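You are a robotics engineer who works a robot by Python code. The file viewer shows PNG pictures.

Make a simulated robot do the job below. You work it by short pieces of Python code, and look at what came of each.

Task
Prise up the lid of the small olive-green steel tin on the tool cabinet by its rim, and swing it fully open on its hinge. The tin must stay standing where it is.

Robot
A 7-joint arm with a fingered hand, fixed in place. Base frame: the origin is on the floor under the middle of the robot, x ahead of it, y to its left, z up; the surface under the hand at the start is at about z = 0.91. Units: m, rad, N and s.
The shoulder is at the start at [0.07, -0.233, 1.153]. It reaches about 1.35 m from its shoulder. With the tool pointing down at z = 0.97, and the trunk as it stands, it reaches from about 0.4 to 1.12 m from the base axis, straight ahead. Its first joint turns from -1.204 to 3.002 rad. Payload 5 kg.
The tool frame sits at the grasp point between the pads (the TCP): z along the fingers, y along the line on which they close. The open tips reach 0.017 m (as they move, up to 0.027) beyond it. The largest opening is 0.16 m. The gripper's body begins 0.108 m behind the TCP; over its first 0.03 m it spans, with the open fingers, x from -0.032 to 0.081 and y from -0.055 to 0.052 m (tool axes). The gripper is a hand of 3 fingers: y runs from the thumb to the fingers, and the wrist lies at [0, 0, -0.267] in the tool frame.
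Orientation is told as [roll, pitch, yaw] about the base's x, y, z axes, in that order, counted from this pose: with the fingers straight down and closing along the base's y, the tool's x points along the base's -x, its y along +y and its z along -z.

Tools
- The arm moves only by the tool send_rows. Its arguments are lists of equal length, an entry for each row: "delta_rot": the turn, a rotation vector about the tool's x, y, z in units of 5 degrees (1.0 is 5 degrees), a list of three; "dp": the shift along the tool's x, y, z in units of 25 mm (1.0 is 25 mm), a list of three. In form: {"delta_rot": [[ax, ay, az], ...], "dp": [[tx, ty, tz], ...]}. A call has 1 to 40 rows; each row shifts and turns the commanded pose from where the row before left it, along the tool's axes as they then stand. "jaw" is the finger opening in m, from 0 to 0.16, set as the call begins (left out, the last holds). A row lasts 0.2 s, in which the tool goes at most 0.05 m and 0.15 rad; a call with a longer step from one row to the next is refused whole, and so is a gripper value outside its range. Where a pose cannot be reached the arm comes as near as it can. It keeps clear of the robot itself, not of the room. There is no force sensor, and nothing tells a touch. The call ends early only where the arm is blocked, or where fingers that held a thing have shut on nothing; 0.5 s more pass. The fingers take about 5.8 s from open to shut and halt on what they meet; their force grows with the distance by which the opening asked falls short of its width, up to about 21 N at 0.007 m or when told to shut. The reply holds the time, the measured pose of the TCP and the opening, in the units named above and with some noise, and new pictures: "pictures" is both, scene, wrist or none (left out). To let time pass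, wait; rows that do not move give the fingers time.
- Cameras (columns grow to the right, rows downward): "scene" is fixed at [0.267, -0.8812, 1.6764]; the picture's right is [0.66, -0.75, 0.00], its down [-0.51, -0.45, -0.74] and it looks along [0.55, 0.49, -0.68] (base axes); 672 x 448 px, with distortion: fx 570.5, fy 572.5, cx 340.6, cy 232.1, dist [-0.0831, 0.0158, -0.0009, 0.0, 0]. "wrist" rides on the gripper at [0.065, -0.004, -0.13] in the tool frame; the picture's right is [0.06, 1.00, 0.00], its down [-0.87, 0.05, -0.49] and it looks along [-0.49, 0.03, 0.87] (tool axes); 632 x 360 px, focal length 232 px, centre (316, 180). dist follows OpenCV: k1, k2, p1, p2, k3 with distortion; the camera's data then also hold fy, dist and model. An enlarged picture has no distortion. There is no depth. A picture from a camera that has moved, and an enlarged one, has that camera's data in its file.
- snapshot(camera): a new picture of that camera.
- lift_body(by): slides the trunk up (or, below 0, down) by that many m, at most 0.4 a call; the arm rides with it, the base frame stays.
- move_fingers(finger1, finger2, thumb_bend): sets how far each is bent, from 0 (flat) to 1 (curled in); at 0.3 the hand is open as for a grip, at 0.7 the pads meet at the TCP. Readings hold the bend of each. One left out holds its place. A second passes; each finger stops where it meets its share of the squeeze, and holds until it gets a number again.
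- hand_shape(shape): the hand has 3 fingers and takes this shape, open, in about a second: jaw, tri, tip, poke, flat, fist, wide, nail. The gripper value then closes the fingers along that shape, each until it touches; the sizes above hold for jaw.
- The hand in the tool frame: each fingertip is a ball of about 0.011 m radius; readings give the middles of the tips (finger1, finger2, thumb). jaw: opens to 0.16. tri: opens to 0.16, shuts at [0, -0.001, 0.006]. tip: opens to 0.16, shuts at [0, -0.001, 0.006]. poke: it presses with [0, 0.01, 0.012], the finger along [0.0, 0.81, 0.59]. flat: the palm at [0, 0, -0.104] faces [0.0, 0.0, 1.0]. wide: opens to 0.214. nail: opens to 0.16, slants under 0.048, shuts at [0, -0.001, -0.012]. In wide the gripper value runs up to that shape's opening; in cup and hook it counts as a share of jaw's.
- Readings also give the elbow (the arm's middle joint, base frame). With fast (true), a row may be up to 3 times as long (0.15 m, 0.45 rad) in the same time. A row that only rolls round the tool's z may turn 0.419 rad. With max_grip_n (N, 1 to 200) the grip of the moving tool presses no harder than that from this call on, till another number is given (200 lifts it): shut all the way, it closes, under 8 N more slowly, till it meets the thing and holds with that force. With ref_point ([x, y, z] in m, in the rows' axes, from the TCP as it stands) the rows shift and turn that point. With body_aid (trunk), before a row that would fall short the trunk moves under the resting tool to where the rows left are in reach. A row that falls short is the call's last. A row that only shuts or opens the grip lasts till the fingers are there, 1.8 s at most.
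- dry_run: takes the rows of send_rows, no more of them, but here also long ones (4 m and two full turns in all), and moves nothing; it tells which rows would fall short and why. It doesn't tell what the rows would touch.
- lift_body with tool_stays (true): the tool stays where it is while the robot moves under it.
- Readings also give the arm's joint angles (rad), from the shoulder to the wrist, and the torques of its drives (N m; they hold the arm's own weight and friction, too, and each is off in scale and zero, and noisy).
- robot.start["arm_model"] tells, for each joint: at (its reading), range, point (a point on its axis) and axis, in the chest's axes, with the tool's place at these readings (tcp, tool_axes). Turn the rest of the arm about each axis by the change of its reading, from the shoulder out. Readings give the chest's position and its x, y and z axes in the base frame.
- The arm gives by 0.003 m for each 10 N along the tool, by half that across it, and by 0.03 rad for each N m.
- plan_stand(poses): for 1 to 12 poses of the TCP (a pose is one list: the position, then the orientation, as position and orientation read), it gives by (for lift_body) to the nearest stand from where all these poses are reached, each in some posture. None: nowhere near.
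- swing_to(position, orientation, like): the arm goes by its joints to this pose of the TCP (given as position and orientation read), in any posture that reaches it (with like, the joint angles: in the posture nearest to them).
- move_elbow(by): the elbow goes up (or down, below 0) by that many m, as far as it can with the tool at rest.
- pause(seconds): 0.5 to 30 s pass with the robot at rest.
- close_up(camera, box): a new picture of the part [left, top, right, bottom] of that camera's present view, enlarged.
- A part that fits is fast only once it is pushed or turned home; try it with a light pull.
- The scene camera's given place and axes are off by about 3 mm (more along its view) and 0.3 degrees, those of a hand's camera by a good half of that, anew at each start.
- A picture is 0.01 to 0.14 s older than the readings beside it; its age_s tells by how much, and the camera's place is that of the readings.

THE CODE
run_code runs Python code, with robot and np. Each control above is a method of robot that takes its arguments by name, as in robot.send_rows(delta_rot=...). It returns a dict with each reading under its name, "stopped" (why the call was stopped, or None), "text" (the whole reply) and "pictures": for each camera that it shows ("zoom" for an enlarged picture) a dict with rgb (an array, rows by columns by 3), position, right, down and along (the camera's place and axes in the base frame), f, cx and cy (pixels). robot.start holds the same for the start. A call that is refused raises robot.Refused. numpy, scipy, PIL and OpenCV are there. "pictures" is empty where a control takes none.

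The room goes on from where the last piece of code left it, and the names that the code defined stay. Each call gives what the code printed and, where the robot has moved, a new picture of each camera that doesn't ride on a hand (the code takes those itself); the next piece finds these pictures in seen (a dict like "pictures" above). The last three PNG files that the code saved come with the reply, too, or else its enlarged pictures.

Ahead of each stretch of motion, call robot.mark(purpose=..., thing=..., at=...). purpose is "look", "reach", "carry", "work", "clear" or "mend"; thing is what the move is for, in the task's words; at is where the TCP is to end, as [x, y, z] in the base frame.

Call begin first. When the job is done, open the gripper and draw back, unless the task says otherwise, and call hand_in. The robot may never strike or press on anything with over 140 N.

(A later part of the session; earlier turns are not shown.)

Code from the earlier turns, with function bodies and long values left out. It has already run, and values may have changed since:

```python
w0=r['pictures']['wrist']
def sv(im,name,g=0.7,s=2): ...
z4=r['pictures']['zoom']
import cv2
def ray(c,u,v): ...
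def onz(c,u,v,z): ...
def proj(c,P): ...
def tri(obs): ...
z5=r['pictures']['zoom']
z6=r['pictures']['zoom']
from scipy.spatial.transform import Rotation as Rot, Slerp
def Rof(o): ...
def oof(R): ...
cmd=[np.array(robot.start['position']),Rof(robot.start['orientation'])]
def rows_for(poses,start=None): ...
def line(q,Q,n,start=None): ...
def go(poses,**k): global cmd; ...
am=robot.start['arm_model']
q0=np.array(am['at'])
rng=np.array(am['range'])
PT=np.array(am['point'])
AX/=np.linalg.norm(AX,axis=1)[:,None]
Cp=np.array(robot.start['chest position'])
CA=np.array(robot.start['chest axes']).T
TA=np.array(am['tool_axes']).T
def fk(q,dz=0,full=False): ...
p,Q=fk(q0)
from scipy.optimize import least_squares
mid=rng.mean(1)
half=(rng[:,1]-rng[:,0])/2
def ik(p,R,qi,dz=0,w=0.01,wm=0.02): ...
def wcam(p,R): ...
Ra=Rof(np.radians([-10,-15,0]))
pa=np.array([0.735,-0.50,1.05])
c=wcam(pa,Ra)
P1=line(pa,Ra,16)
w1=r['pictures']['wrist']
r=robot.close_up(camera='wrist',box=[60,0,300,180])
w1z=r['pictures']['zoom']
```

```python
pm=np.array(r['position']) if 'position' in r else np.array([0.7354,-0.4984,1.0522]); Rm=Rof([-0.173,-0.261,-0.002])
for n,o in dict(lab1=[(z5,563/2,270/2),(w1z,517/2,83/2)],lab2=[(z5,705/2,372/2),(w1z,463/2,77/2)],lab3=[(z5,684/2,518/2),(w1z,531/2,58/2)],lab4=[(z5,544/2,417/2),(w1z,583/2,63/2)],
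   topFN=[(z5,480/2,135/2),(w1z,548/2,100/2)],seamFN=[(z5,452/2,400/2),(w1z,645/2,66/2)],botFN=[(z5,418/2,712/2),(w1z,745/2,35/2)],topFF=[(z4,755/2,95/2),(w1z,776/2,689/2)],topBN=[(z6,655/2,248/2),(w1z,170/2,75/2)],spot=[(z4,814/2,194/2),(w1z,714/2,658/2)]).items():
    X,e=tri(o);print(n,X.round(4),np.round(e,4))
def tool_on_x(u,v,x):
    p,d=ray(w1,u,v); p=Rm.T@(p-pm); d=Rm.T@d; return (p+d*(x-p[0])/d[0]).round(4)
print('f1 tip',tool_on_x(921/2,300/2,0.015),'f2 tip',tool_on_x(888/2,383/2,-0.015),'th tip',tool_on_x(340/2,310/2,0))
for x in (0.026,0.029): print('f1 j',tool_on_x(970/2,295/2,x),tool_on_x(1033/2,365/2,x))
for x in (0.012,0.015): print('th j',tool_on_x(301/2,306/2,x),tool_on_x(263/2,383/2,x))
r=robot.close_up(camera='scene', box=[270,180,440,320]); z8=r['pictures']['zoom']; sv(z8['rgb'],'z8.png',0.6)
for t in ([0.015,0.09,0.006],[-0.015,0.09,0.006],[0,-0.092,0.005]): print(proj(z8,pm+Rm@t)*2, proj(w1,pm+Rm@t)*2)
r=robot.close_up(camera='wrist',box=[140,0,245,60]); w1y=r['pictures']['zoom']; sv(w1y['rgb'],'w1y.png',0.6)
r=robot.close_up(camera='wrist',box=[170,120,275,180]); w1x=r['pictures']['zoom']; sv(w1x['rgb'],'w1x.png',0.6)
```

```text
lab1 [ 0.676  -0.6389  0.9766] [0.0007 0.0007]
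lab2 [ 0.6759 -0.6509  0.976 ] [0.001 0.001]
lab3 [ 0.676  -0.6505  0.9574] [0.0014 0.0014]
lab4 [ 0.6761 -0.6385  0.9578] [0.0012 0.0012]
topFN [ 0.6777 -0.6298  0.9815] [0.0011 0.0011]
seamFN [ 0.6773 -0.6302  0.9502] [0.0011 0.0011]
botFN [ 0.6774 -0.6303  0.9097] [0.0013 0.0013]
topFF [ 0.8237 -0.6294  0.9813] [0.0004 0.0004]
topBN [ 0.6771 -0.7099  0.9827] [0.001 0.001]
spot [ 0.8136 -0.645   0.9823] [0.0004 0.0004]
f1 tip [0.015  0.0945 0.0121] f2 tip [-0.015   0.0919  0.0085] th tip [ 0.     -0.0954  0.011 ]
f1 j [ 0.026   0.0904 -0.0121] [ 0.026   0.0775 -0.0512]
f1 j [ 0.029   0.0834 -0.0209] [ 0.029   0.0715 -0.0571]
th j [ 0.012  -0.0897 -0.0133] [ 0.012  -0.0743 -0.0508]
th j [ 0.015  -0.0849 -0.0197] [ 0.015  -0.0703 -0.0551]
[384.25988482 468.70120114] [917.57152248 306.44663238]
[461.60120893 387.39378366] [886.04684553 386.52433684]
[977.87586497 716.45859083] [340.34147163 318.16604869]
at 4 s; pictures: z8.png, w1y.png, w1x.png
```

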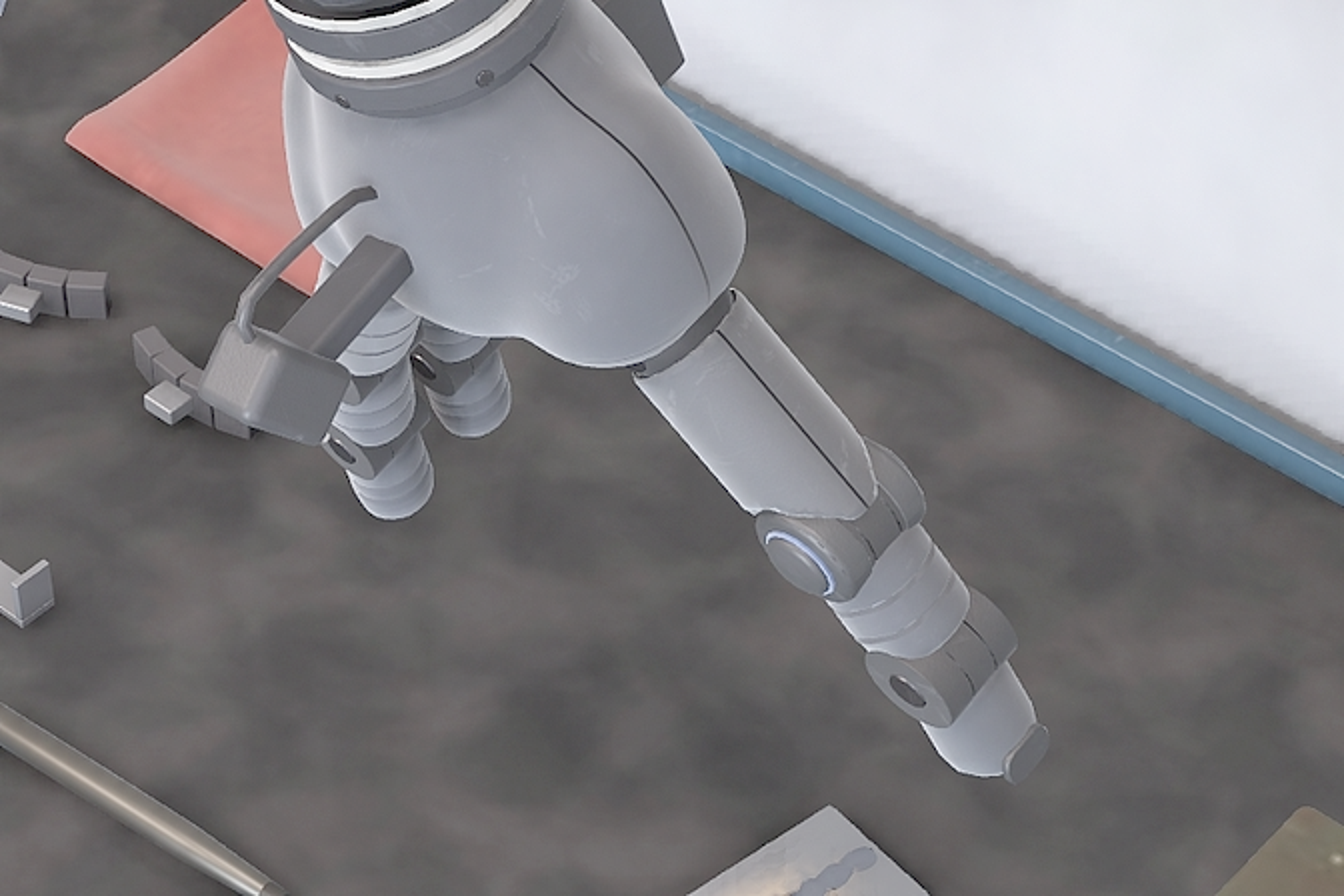

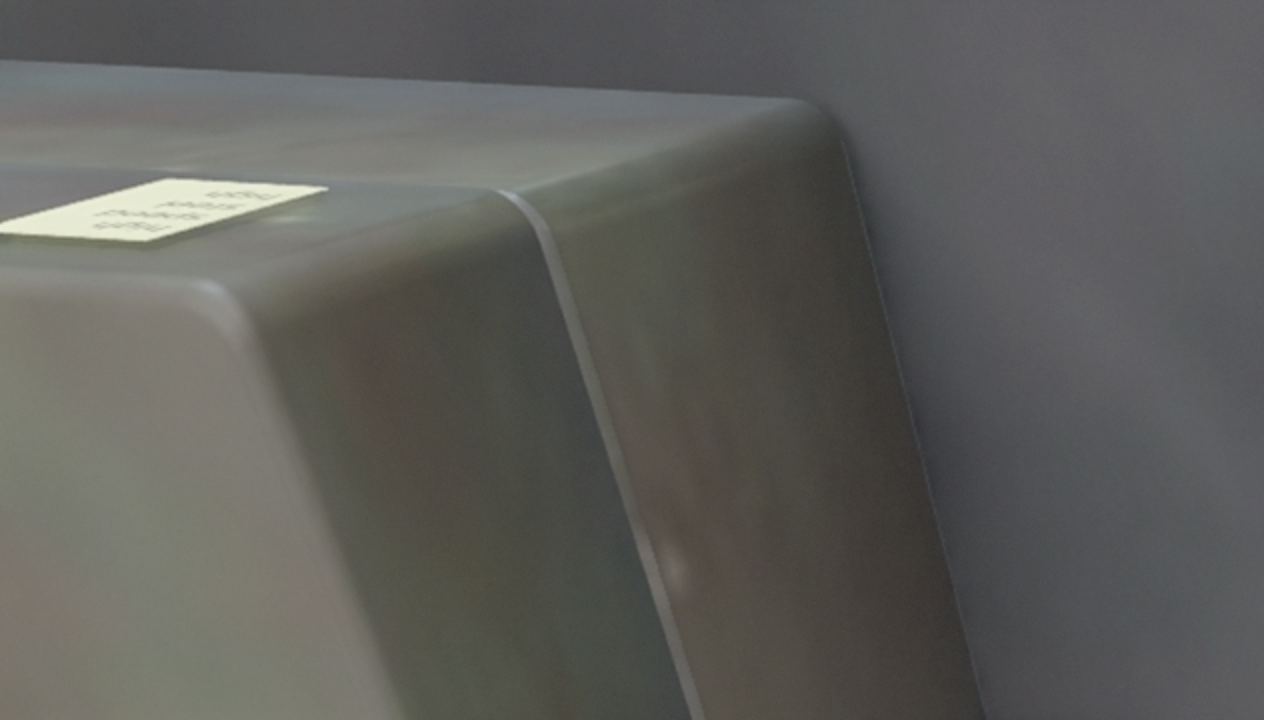

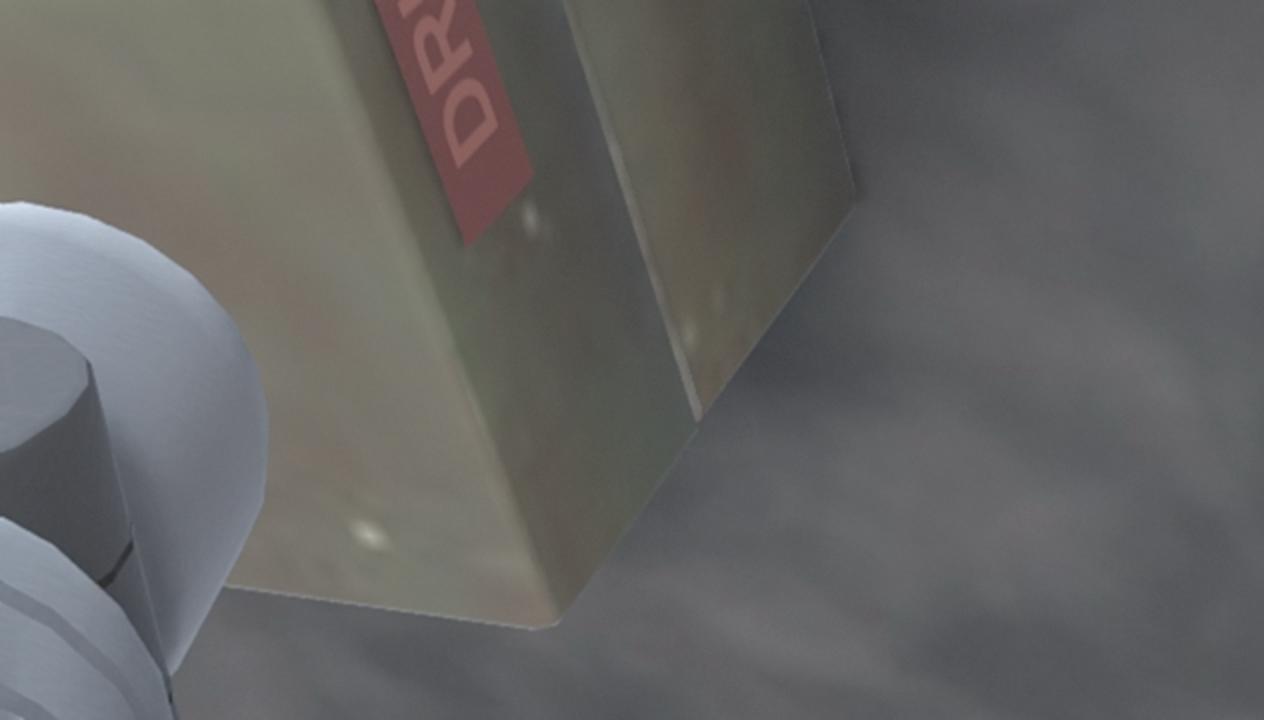

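```python
Rb=Rof(np.radians([-20,-15,0]))
f1=np.array([0.015,0.066,0.012]); th=np.array([0,-0.067,0.011])
b1=np.array([0.747,-0.6289+0.011+0.005,0.9565])
pb=b1-Rb@f1
print(pb, pb+Rb@th)
def bez(ctrl,Q,n,start=None):
    p,R=start or cmd; sl=Slerp([0,1],Rot.from_matrix([R,Q])); out=[]
    for i in range(1,n+1):
        s=i/n; s=s*s*(3-2*s); pts=[p]+[np.array(c) for c in ctrl]
        while len(pts)>1: pts=[a+(b-a)*s for a,b in zip(pts[:-1],pts[1:])]
        out.append((pts[0],sl(s).as_matrix()))
    return out
P2=bez([pb+[0,0.03,0.05],pb],Rb,13)
for p,R in P2: print((p+R@f1).round(3),(p+R@th).round(3))
print(robot.dry_run(**rows_for(P2))['text'])
H=np.array([-0.711,0.9505])
T=[]
for t,ro in [(15,-20),(30,-20),(45,-10),(60,5),(75,20),(90,30),(110,40)]:
    a=np.radians(t); R=Rof(np.radians([ro,-15,0])); b=np.array([0.747,H[0]+0.082*np.cos(a)+0.01,H[1]+0.082*np.sin(a)])
    T.append((b-R@np.array([0.015,0.066 if t<40 else 0.04,0.012]),R))
print(robot.dry_run(**rows_for(P2+T))['text'])
```

```text
[ 0.75272796 -0.67081547  0.99307853] [ 0.74947234 -0.7375371   1.00522865]
[ 0.727 -0.442  1.023] [ 0.735 -0.573  1.051]
[ 0.729 -0.455  1.022] [ 0.737 -0.585  1.05 ]
[ 0.731 -0.474  1.02 ] [ 0.739 -0.604  1.05 ]
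[ 0.734 -0.496  1.016] [ 0.741 -0.626  1.048]
[ 0.737 -0.519  1.011] [ 0.744 -0.649  1.045]
[ 0.74  -0.542  1.004] [ 0.746 -0.671  1.041]
[ 0.742 -0.562  0.997] [ 0.747 -0.69   1.036]
[ 0.744 -0.579  0.988] [ 0.749 -0.706  1.03 ]
[ 0.745 -0.592  0.979] [ 0.749 -0.719  1.023]
[ 0.746 -0.602  0.971] [ 0.75  -0.728  1.016]
[ 0.747 -0.608  0.963] [ 0.75  -0.733  1.011]
[ 0.747 -0.612  0.958] [ 0.75  -0.737  1.007]
[ 0.747 -0.613  0.956] [ 0.749 -0.738  1.005]
every row is in reach
fingertips at the last pose, as now bent (base frame): [[0.748, -0.587, 0.954], [0.777, -0.587, 0.962], [0.746, -0.757, 1.018]]
would fall short: row 20 (row 20: joint 3, 5 at its end (1 is at the shoulder); short by 0.005 m and 0.035 rad; another posture of the arm reaches the last pose; with body_aid the robot looks for a place from which the rows are in reach)
fingertips at the last pose, as now bent (base frame): [[0.737, -0.693, 1.063], [0.766, -0.693, 1.07], [0.782, -0.833, 0.954]]
at 4 s; pictures: scene
```

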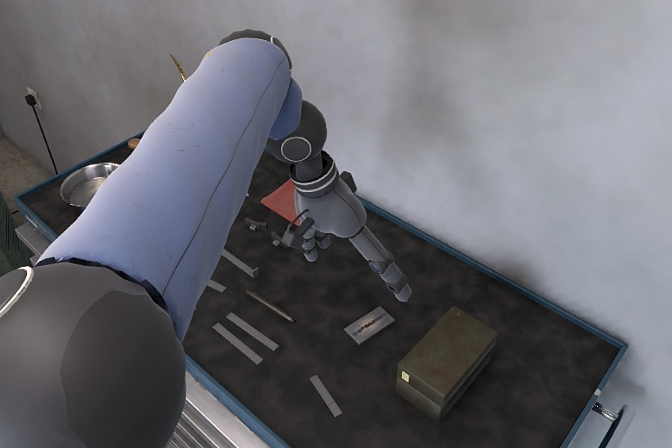

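```python
robot.mark(purpose='reach',thing="rim of the tin's lid",at=pb.tolist())
r=go(P2,jaw=0.11,pictures='wrist'); r2=r
w2=r['pictures']['wrist']; sv(w2['rgb'],'w2.png',0.7)
def tips(r):
    p=np.array(r['position']);R=Rof(r['orientation']);return np.array([p+R@np.array(t) for t in r['fingertips']])
print(tips(r).round(4))
u,v=proj(w2,tips(r)[0]);print(u,v)
rr=robot.close_up(camera='wrist',box=[int(u-80),int(v-40),int(u+80),int(v+50)]); w2z=rr['pictures']['zoom']; sv(w2z['rgb'],'w2z.png',0.6)
rr=robot.close_up(camera='scene', box=[360,275,540,430]); s2z=rr['pictures']['zoom']; sv(s2z['rgb'],'s2z.png',0.6)
```

```text
time: 7.4
position: [0.7516, -0.6693, 0.9913]
orientation: [-0.345, -0.264, 0.005]
opening: 0.1085
shape: jaw
bend: [0.43, 0.43, 0.43]
fingertips: [[0.0156, 0.0647, 0.006], [-0.015, 0.065, 0.0064], [0.0002, -0.0676, 0.005]]
joint angles: [2.517, 1.042, -2.527, 1.773, -1.367, -0.04, 0.597]
joint torques: [33.79, -30.58, 19.81, -6.31, 0.47, -0.57, -0.06]
elbow: [0.2699, -0.7055, 1.3779]
joints allow a turn about the tool's z of: [2.443, -3.491]
trunk travel left (down, up): [-0.543, 0.397]
chest position: [0.0036, -0.007, 1.1508]
chest axes: [[1.0, 0.0, -0.0034], [0.0, 1.0, 0.0058], [0.0034, -0.0058, 1.0]]
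cmd [ 0.7527 -0.6708  0.9931] [-0.349 -0.262  0.   ]
[[ 0.7434 -0.6105  0.9607]
 [ 0.7731 -0.6102  0.9682]
 [ 0.747  -0.7346  1.0088]]
419.2929099524985 145.25628827979915
at 7 s; pictures: scene, w2.png, w2z.png, s2z.png
```

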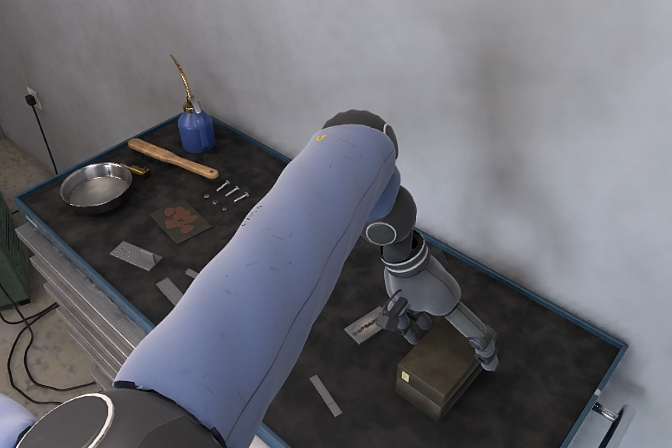

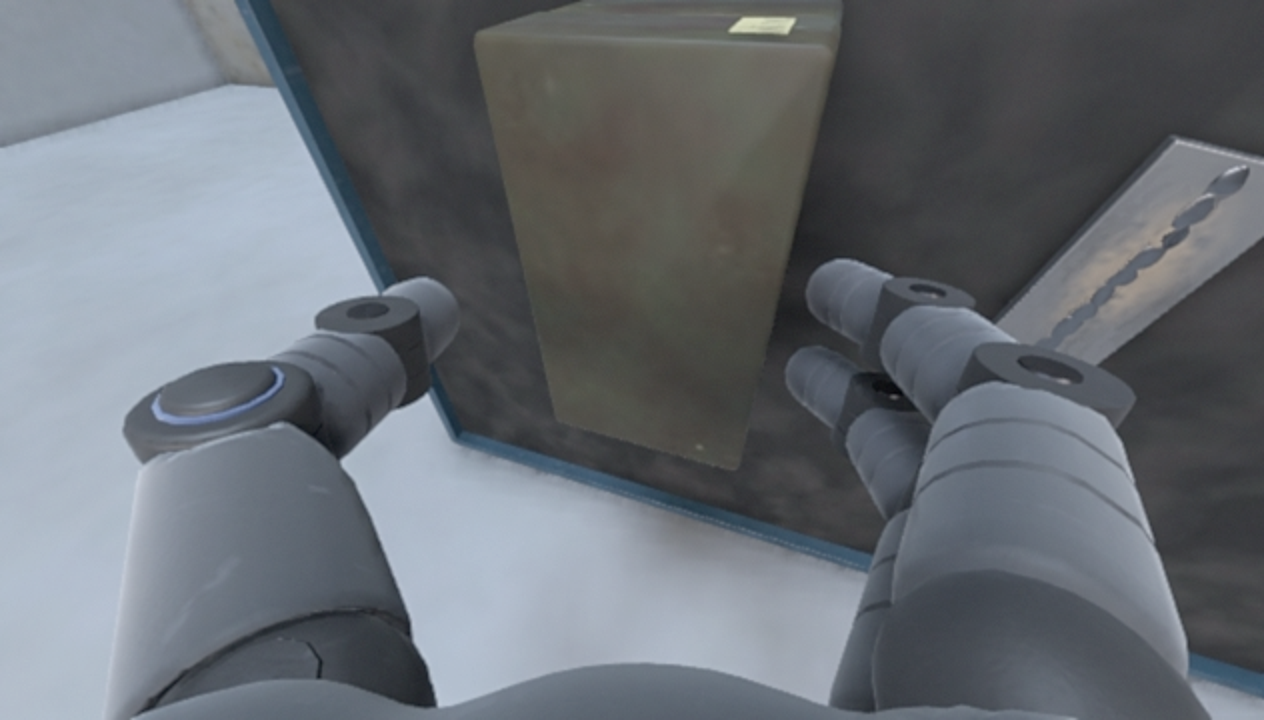

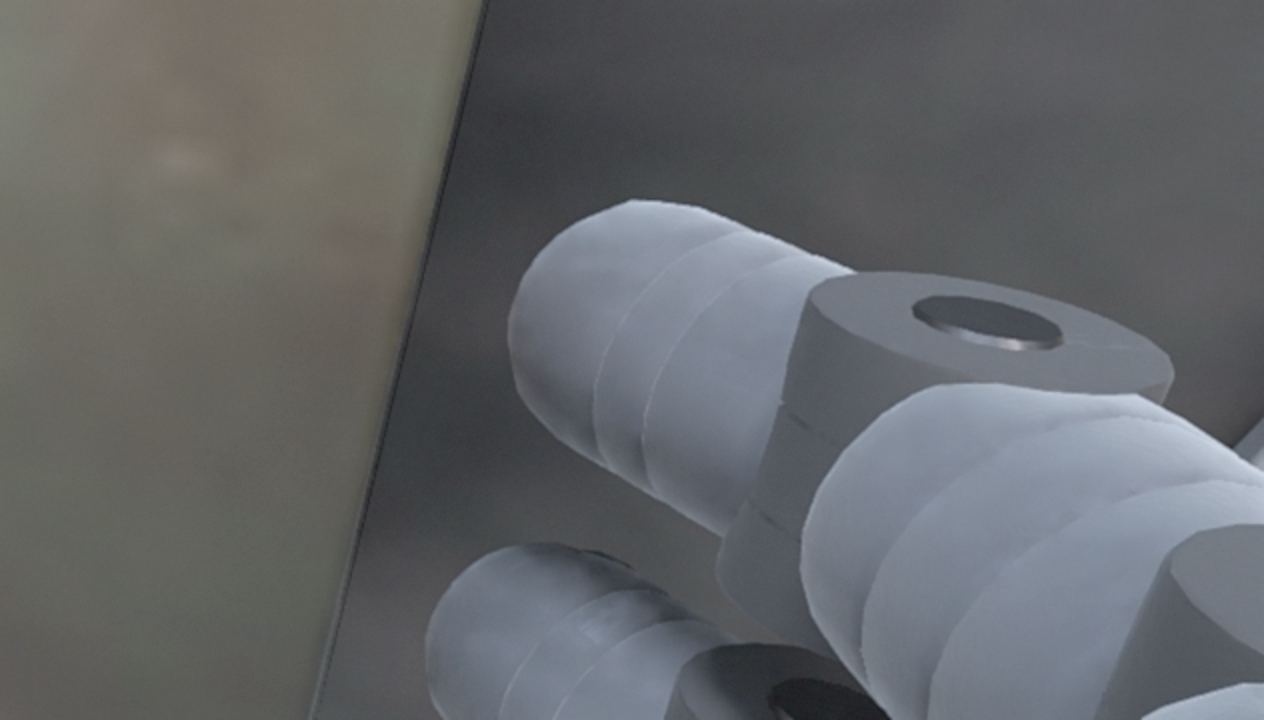

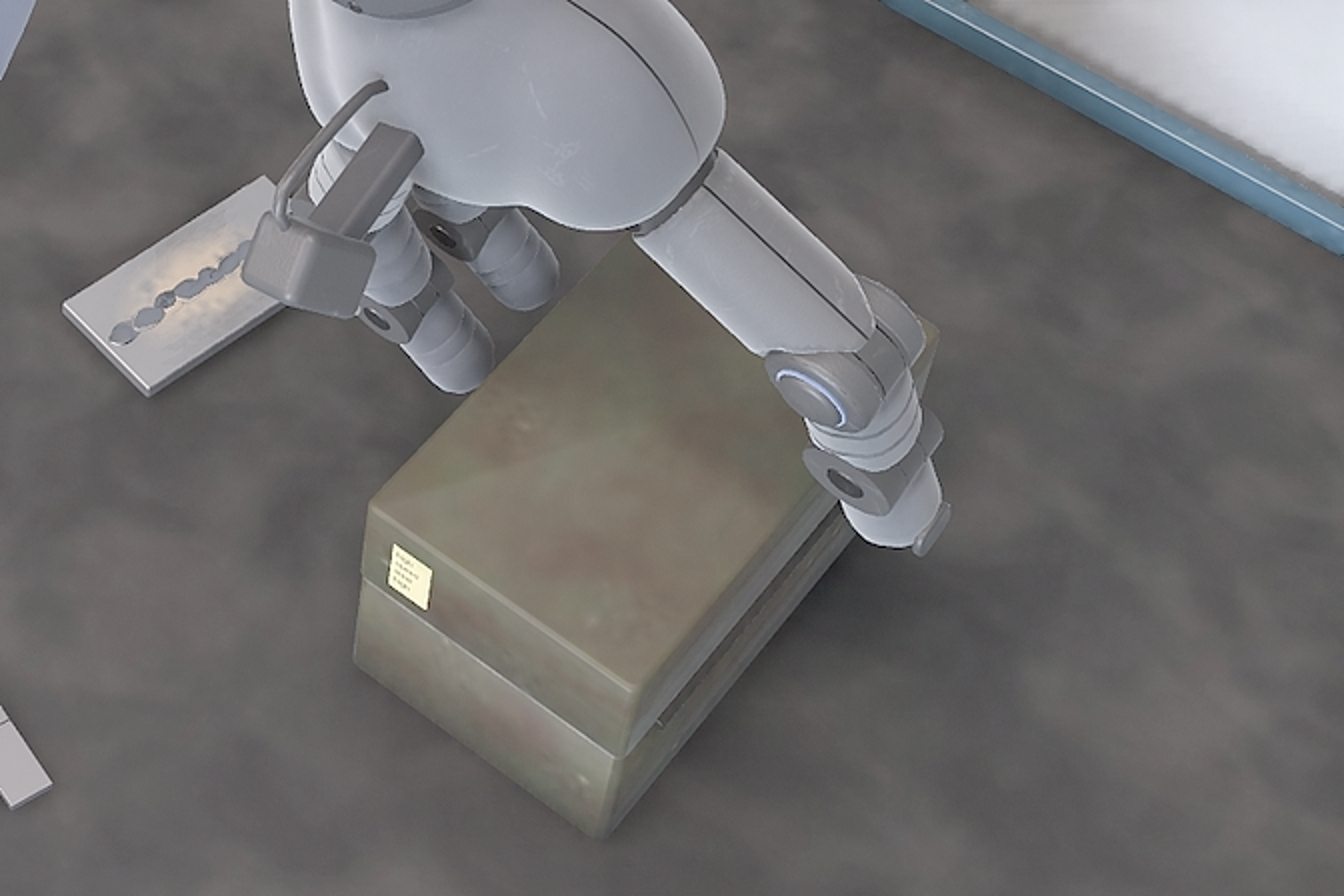

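```python
print(w2z['position'])
print('face',onz(w2z,412/2,320/2,0.9607).round(4),onz(w2z,406/2,320/2,0.9607).round(4),'f1',onz(w2z,509/2,322/2,0.9607).round(4))
print('face',onz(w2z,340/2,622/2,0.968).round(4),'f2',onz(w2z,428/2,630/2,0.968).round(4))
print('tip ctr px',proj(w2z,tips(r2)[0])*2, proj(s2z,tips(r2)[0])*2,proj(s2z,tips(r2)[1])*2)
for n,o in dict(lab1=[(z5,563/2,270/2),(w1z,517/2,83/2),(w2,789/2,34/2)],lab2=[(z5,705/2,372/2),(w1z,463/2,77/2),(w2,727/2,32/2)],spot=[(z4,814/2,194/2),(w1z,714/2,658/2),(w2,698/2,446/2)],topBN=[(z6,655/2,248/2),(w1z,170/2,75/2),(w2,476/2,36/2)]).items():
    X,e=tri(o);print(n,X.round(4),np.round(e,4), tri(o[1:])[0].round(4))
print(onz(w2,510/2,180/2,0.981),onz(w2,548/2,385/2,0.981),onz(w2,818/2,120/2,0.981),onz(w2,745/2,445/2,0.981))
rr=robot.close_up(camera='scene', box=[380,352,492,427]); ref3=rr['pictures']['zoom']
print(rr['text'])
```

```text
[ 0.657  -0.6283  1.095 ]
face [ 0.7468 -0.6271  0.9607] [ 0.7469 -0.6275  0.9607] f1 [ 0.7453 -0.6196  0.9607]
face [ 0.7752 -0.6271  0.968 ] f2 [ 0.7738 -0.6195  0.968 ]
tip ctr px [634.28091708 322.50216529] [451.71817812 361.02832156] [516.55307098 278.31319856]
lab1 [ 0.6756 -0.6384  0.9769] [0.0012 0.0004 0.0009] [ 0.675  -0.6376  0.9776]
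lab2 [ 0.6757 -0.6507  0.9761] [0.0012 0.0008 0.0005] [ 0.6752 -0.6507  0.9755]
spot [ 0.8136 -0.6451  0.9821] [0.0006 0.0003 0.0003] [ 0.8133 -0.6451  0.982 ]
topBN [ 0.677  -0.7097  0.9826] [0.0012 0.0008 0.0004] [ 0.6765 -0.7097  0.9823]
[ 0.71196178 -0.709475    0.981     ] [ 0.80081426 -0.71198707  0.981     ] [ 0.68943394 -0.62830328  0.981     ] [ 0.80585572 -0.62725879  0.981     ]
5.78 times; it has an f, cx and cy of its own
at 7 s; pictures: 033_zoom.png
```

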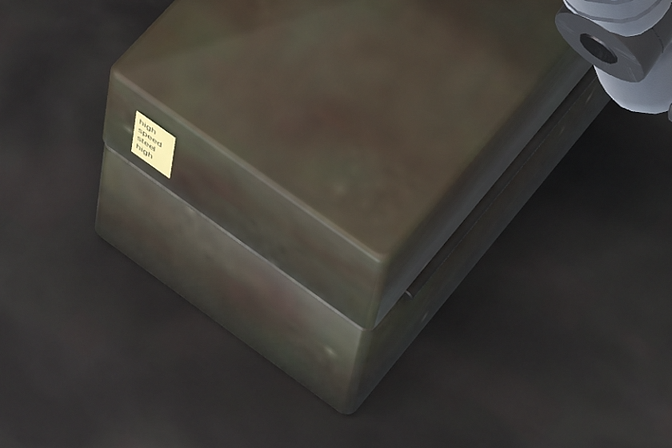

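```python
pc=cmd[0]+[0.002,-0.0092,-0.0057]
robot.mark(purpose='reach',thing="rim of the tin's lid",at=pc.tolist())
r=go(bez([pc+[0,0.004,0],pc],cmd[1],5),pictures='wrist'); r3=r
print(tips(r).round(4))
w3=r['pictures']['wrist']
u,v=proj(w3,tips(r)[0])
rr=robot.close_up(camera='wrist',box=[int(u-70),int(v-25),int(u+70),int(v+60)]); w3z=rr['pictures']['zoom']; sv(w3z['rgb'],'w3z.png',0.6)
def shift(name='s.png'):
    z=robot.close_up(camera='scene', box=[380,352,492,427])['pictures']['zoom']
    g=lambda im: cv2.GaussianBlur(cv2.cvtColor(im,cv2.COLOR_RGB2GRAY).astype(np.float32),(0,0),1)
    A=g(ref3['rgb']);B=g(z['rgb'])
    for n,(x,y,h) in dict(label=(153,145,42),botF=(100,228,22),botB=(348,400,26),spot=(330,351,16)).items():
        m=30; T=A[y-h:y+h,x-h:x+h]; S=B[max(y-h-m,0):y+h+m,x-h-m:x+h+m]
        c=cv2.matchTemplate(S,T,cv2.TM_CCOEFF_NORMED); j,i=np.unravel_index(c.argmax(),c.shape)
        print(n,'shift px (0.26 mm each)',i-m,j-m,round(float(c.max()),2))
    if name: sv(z['rgb'],name,0.6)
    return z
s3=shift()
```

```text
time: 8.5
position: [0.7542, -0.6763, 0.9884]
orientation: [-0.345, -0.264, 0.005]
opening: 0.1086
shape: jaw
bend: [0.43, 0.43, 0.43]
fingertips: [[0.0156, 0.0647, 0.006], [-0.015, 0.065, 0.0064], [0.0002, -0.0676, 0.005]]
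joint angles: [2.51, 1.047, -2.529, 1.756, -1.36, -0.044, 0.578]
joint torques: [34.2, -29.3, 18.12, -4.34, 0.29, -0.24, 0.03]
elbow: [0.273, -0.7091, 1.377]
joints allow a turn about the tool's z of: [2.443, -3.491]
trunk travel left (down, up): [-0.543, 0.397]
chest position: [0.0036, -0.0069, 1.1507]
chest axes: [[1.0, 0.0, -0.0034], [0.0, 1.0, 0.0058], [0.0034, -0.0058, 1.0]]
cmd [ 0.7547 -0.68    0.9874] [-0.349 -0.262 -0.   ]
[[ 0.746  -0.6175  0.9578]
 [ 0.7757 -0.6172  0.9653]
 [ 0.7496 -0.7416  1.0059]]
label shift px (0.26 mm each) 0 0 1.0
botF shift px (0.26 mm each) 0 0 1.0
botB shift px (0.26 mm each) 0 0 1.0
spot shift px (0.26 mm each) 0 0 1.0
at 9 s; pictures: scene, w3z.png, s.png
```

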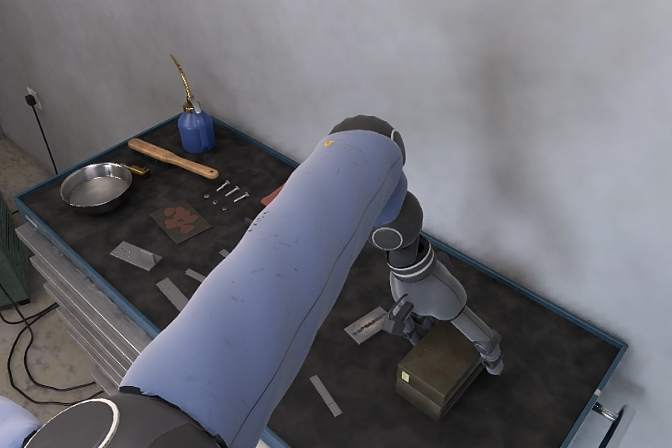

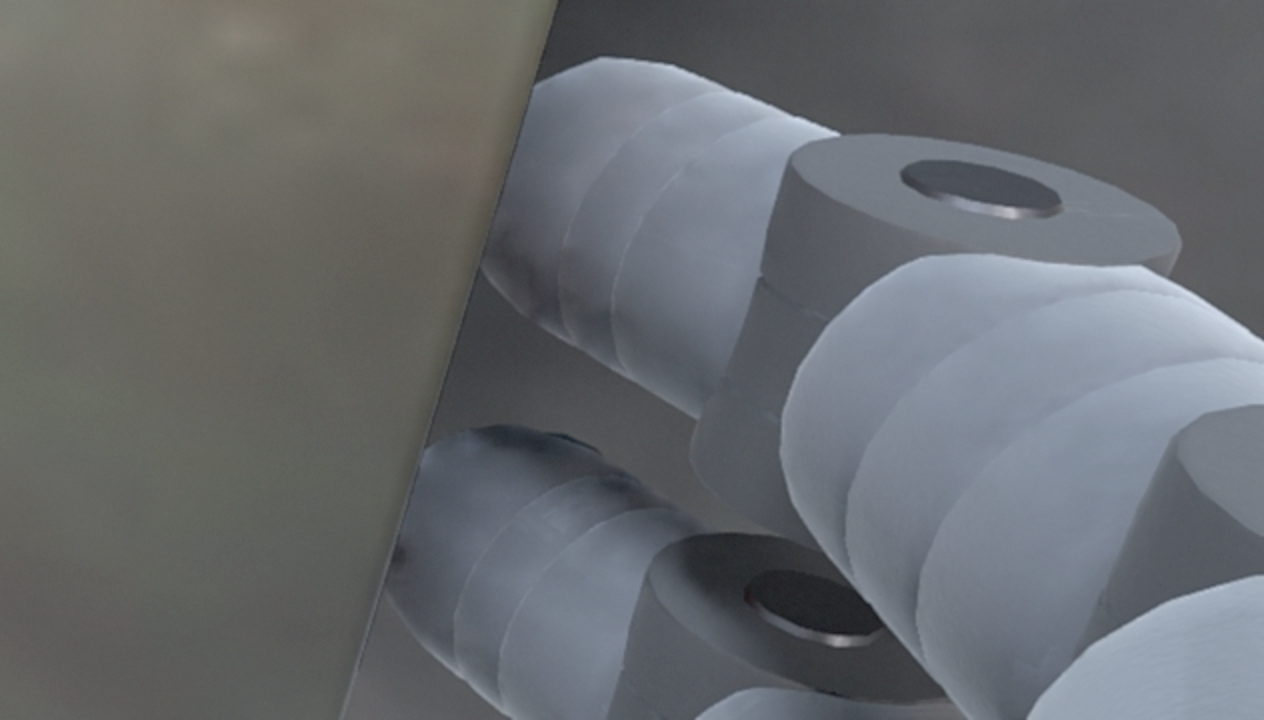

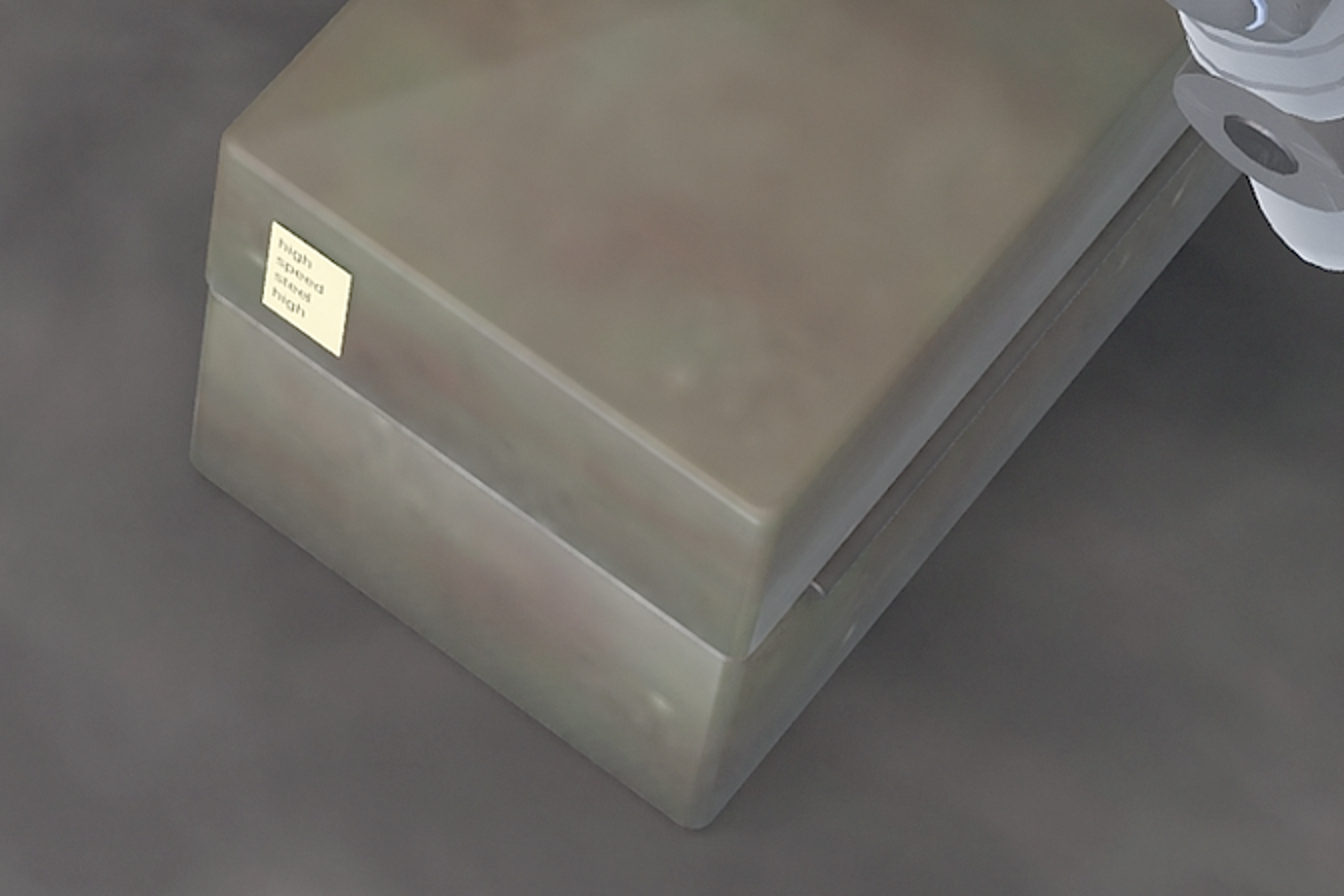

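```python
for rr_ in (r2,r3):
    p,Q,pts,axs=fk(np.array(rr_['joint angles']),full=True); print(p.round(4))
t=tips(r3)[0]
J=np.array([np.cross(a,t-q) for a,q in zip(axs,pts)]); print(J.round(2))
dt=np.array(r3['joint torques'])-np.array(r2['joint torques']); print(dt, np.linalg.lstsq(J,dt,rcond=None)[0])
print(w3z['position'], onz(w3z,500/2,205/2,0.981), onz(w3z,400/2,535/2,0.981))
print(onz(w2z,406/2,320/2,0.981))
rr=robot.close_up(camera='scene', box=[360,275,540,430]); s3z=rr['pictures']['zoom']
g=lambda im: cv2.cvtColor(im,cv2.COLOR_RGB2GRAY)
p0=np.array([[405,197],[422,241],[187,160],[221,118]],np.float32)
p1,_,_=cv2.calcOpticalFlowPyrLK(g(s2z['rgb']),g(s3z['rgb']),p0,None,winSize=(21,21))
print(p1-p0, proj(s3z,tips(r3)[0]+[0,0.01,0.02])-proj(s2z,tips(r2)[0]+[0,0.01,0.02]), proj(s3z,tips(r2)[0]+[0.002,0.01-0.0092,0.02-0.0057])-proj(s2z,tips(r2)[0]+[0,0.01,0.02]))
print(robot.dry_run(delta_rot=[[0,0,0]],dp=[[0,0,0]])['text'])
sv(s3z['rgb'],'s3z.png',0.6)
```

```text
[ 0.7507 -0.6629  1.0013]
[ 0.7537 -0.6715  0.9978]
[[ 0.2   0.    0.67]
 [-0.23 -0.24 -0.31]
 [ 0.32  0.33  0.47]
 [-0.25  0.41 -0.2 ]
 [ 0.32  0.2   0.03]
 [-0.14  0.24 -0.06]
 [ 0.06  0.02  0.01]]
[ 0.41  1.28 -1.69  1.97 -0.18  0.33  0.09] [-4.10117918  0.67244776  0.39449755]
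[ 0.66   -0.6375  1.0891] [ 0.73177459 -0.62835673  0.981     ] [ 0.76044273 -0.62838298  0.981     ]
[ 0.73327781 -0.62765923  0.981     ]
[[16.393158 12.246735]
 [15.438965 11.589478]
 [14.330994 10.541672]
 [14.014816 10.469666]] [12.89906756  7.30315007] [15.10244034 13.34296863]
every row is in reach
fingertips at the last pose, as now bent (base frame): [[0.748, -0.619, 0.956], [0.777, -0.619, 0.964], [0.75, -0.743, 1.004]]
at 9 s; pictures: scene, s3z.png
```

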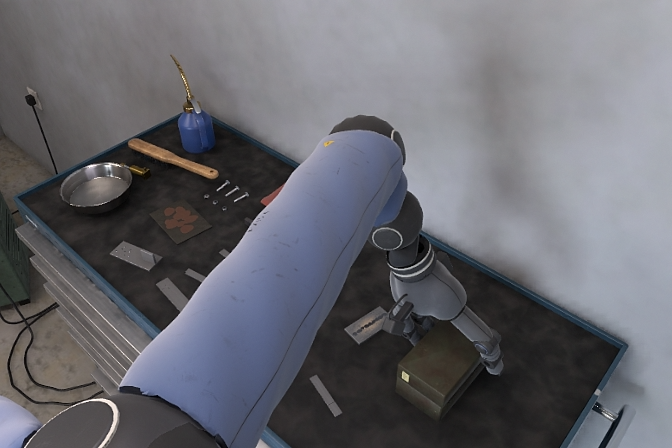

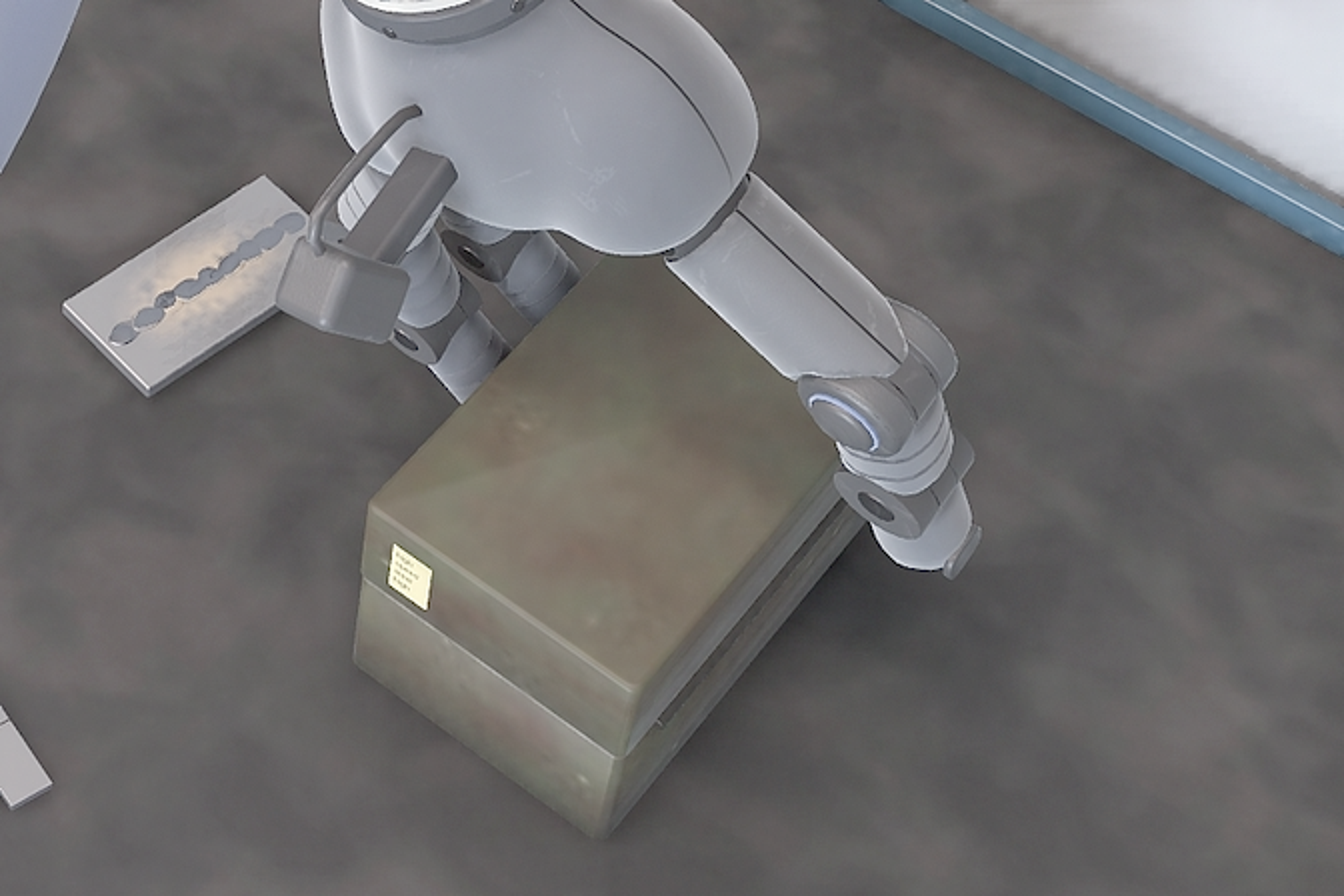

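```python
H=np.array([-0.711,0.9505]); L=0.0827; rb=0.010; v0=0.005; ve=0.001
def ball(t,al):
    a=np.radians(t); al=np.radians(al); a0=(v0-ve)/rb
    if al<a0: c=np.array([L+rb,v0-rb*al])
    else: c=np.array([L+rb*np.cos(al-a0),ve-rb*np.sin(al-a0)])
    return c,np.array([[np.cos(a),-np.sin(a)],[np.sin(a),np.cos(a)]])
def ballyz(t,al,pre):
    c,M=ball(t,al); return H+M@(c-[pre,0])
pc=cmd[0].copy(); b0=ballyz(0,0,0.0008)
P3=[]
n=12
for i in range(1,n+1):
    s=i/n; t=32*s*s*(3-2*s); pre=0.0008+0.0010*min(1,i/2)+0.0008*t/32
    P3.append((pc+np.r_[0,ballyz(t,t,pre)-b0],cmd[1]))
print(np.array([p for p,_ in P3]).round(4))
robot.mark(purpose='work',thing="lid of the tin",at=P3[-1][0].tolist())
r=go(P3,pictures='wrist'); r4=r
print(tips(r).round(4))
w4=r['pictures']['wrist']; sv(w4['rgb'],'w4.png',0.7)
s4=shift()
rr=robot.close_up(camera='scene', box=[360,275,540,430]); s4z=rr['pictures']['zoom']; sv(s4z['rgb'],'s4z.png',0.6)
```

```text
[[ 0.7547 -0.6806  0.9883]
 [ 0.7547 -0.6813  0.9907]
 [ 0.7547 -0.6818  0.9944]
 [ 0.7547 -0.6827  0.999 ]
 [ 0.7547 -0.6839  1.0041]
 [ 0.7547 -0.6855  1.0094]
 [ 0.7547 -0.6875  1.0147]
 [ 0.7547 -0.6896  1.0195]
 [ 0.7547 -0.6917  1.0236]
 [ 0.7547 -0.6935  1.0268]
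 [ 0.7547 -0.6948  1.0288]
 [ 0.7547 -0.6953  1.0296]]
time: 11.2
position: [0.7534, -0.6921, 1.0285]
orientation: [-0.345, -0.264, 0.005]
opening: 0.1101
shape: jaw
bend: [0.42, 0.43, 0.42]
fingertips: [[0.0149, 0.066, 0.0064], [-0.0153, 0.0654, 0.0068], [-0.0001, -0.068, 0.0052]]
joint angles: [2.552, 1.052, -2.51, 1.714, -1.412, -0.014, 0.522]
joint torques: [34.16, -30.82, 18.25, -7.98, 0.19, -0.78, 0.23]
elbow: [0.2595, -0.7094, 1.3817]
joints allow a turn about the tool's z of: [2.443, -3.491]
trunk travel left (down, up): [-0.543, 0.397]
chest position: [0.0036, -0.0068, 1.1507]
chest axes: [[1.0, 0.0, -0.0034], [0.0, 1.0, 0.0057], [0.0034, -0.0057, 1.0]]
cmd [ 0.7547 -0.6953  1.0296] [-0.349 -0.262 -0.   ]
[[ 0.7461 -0.6322  0.9973]
 [ 0.7753 -0.6327  1.005 ]
 [ 0.7491 -0.7579  1.046 ]]
label shift px (0.26 mm each) 30 -20 0.55
botF shift px (0.26 mm each) 15 10 0.98
botB shift px (0.26 mm each) 15 13 0.98
spot shift px (0.26 mm each) 15 12 1.0
at 11 s; pictures: scene, w4.png, s.png, s4z.png
```

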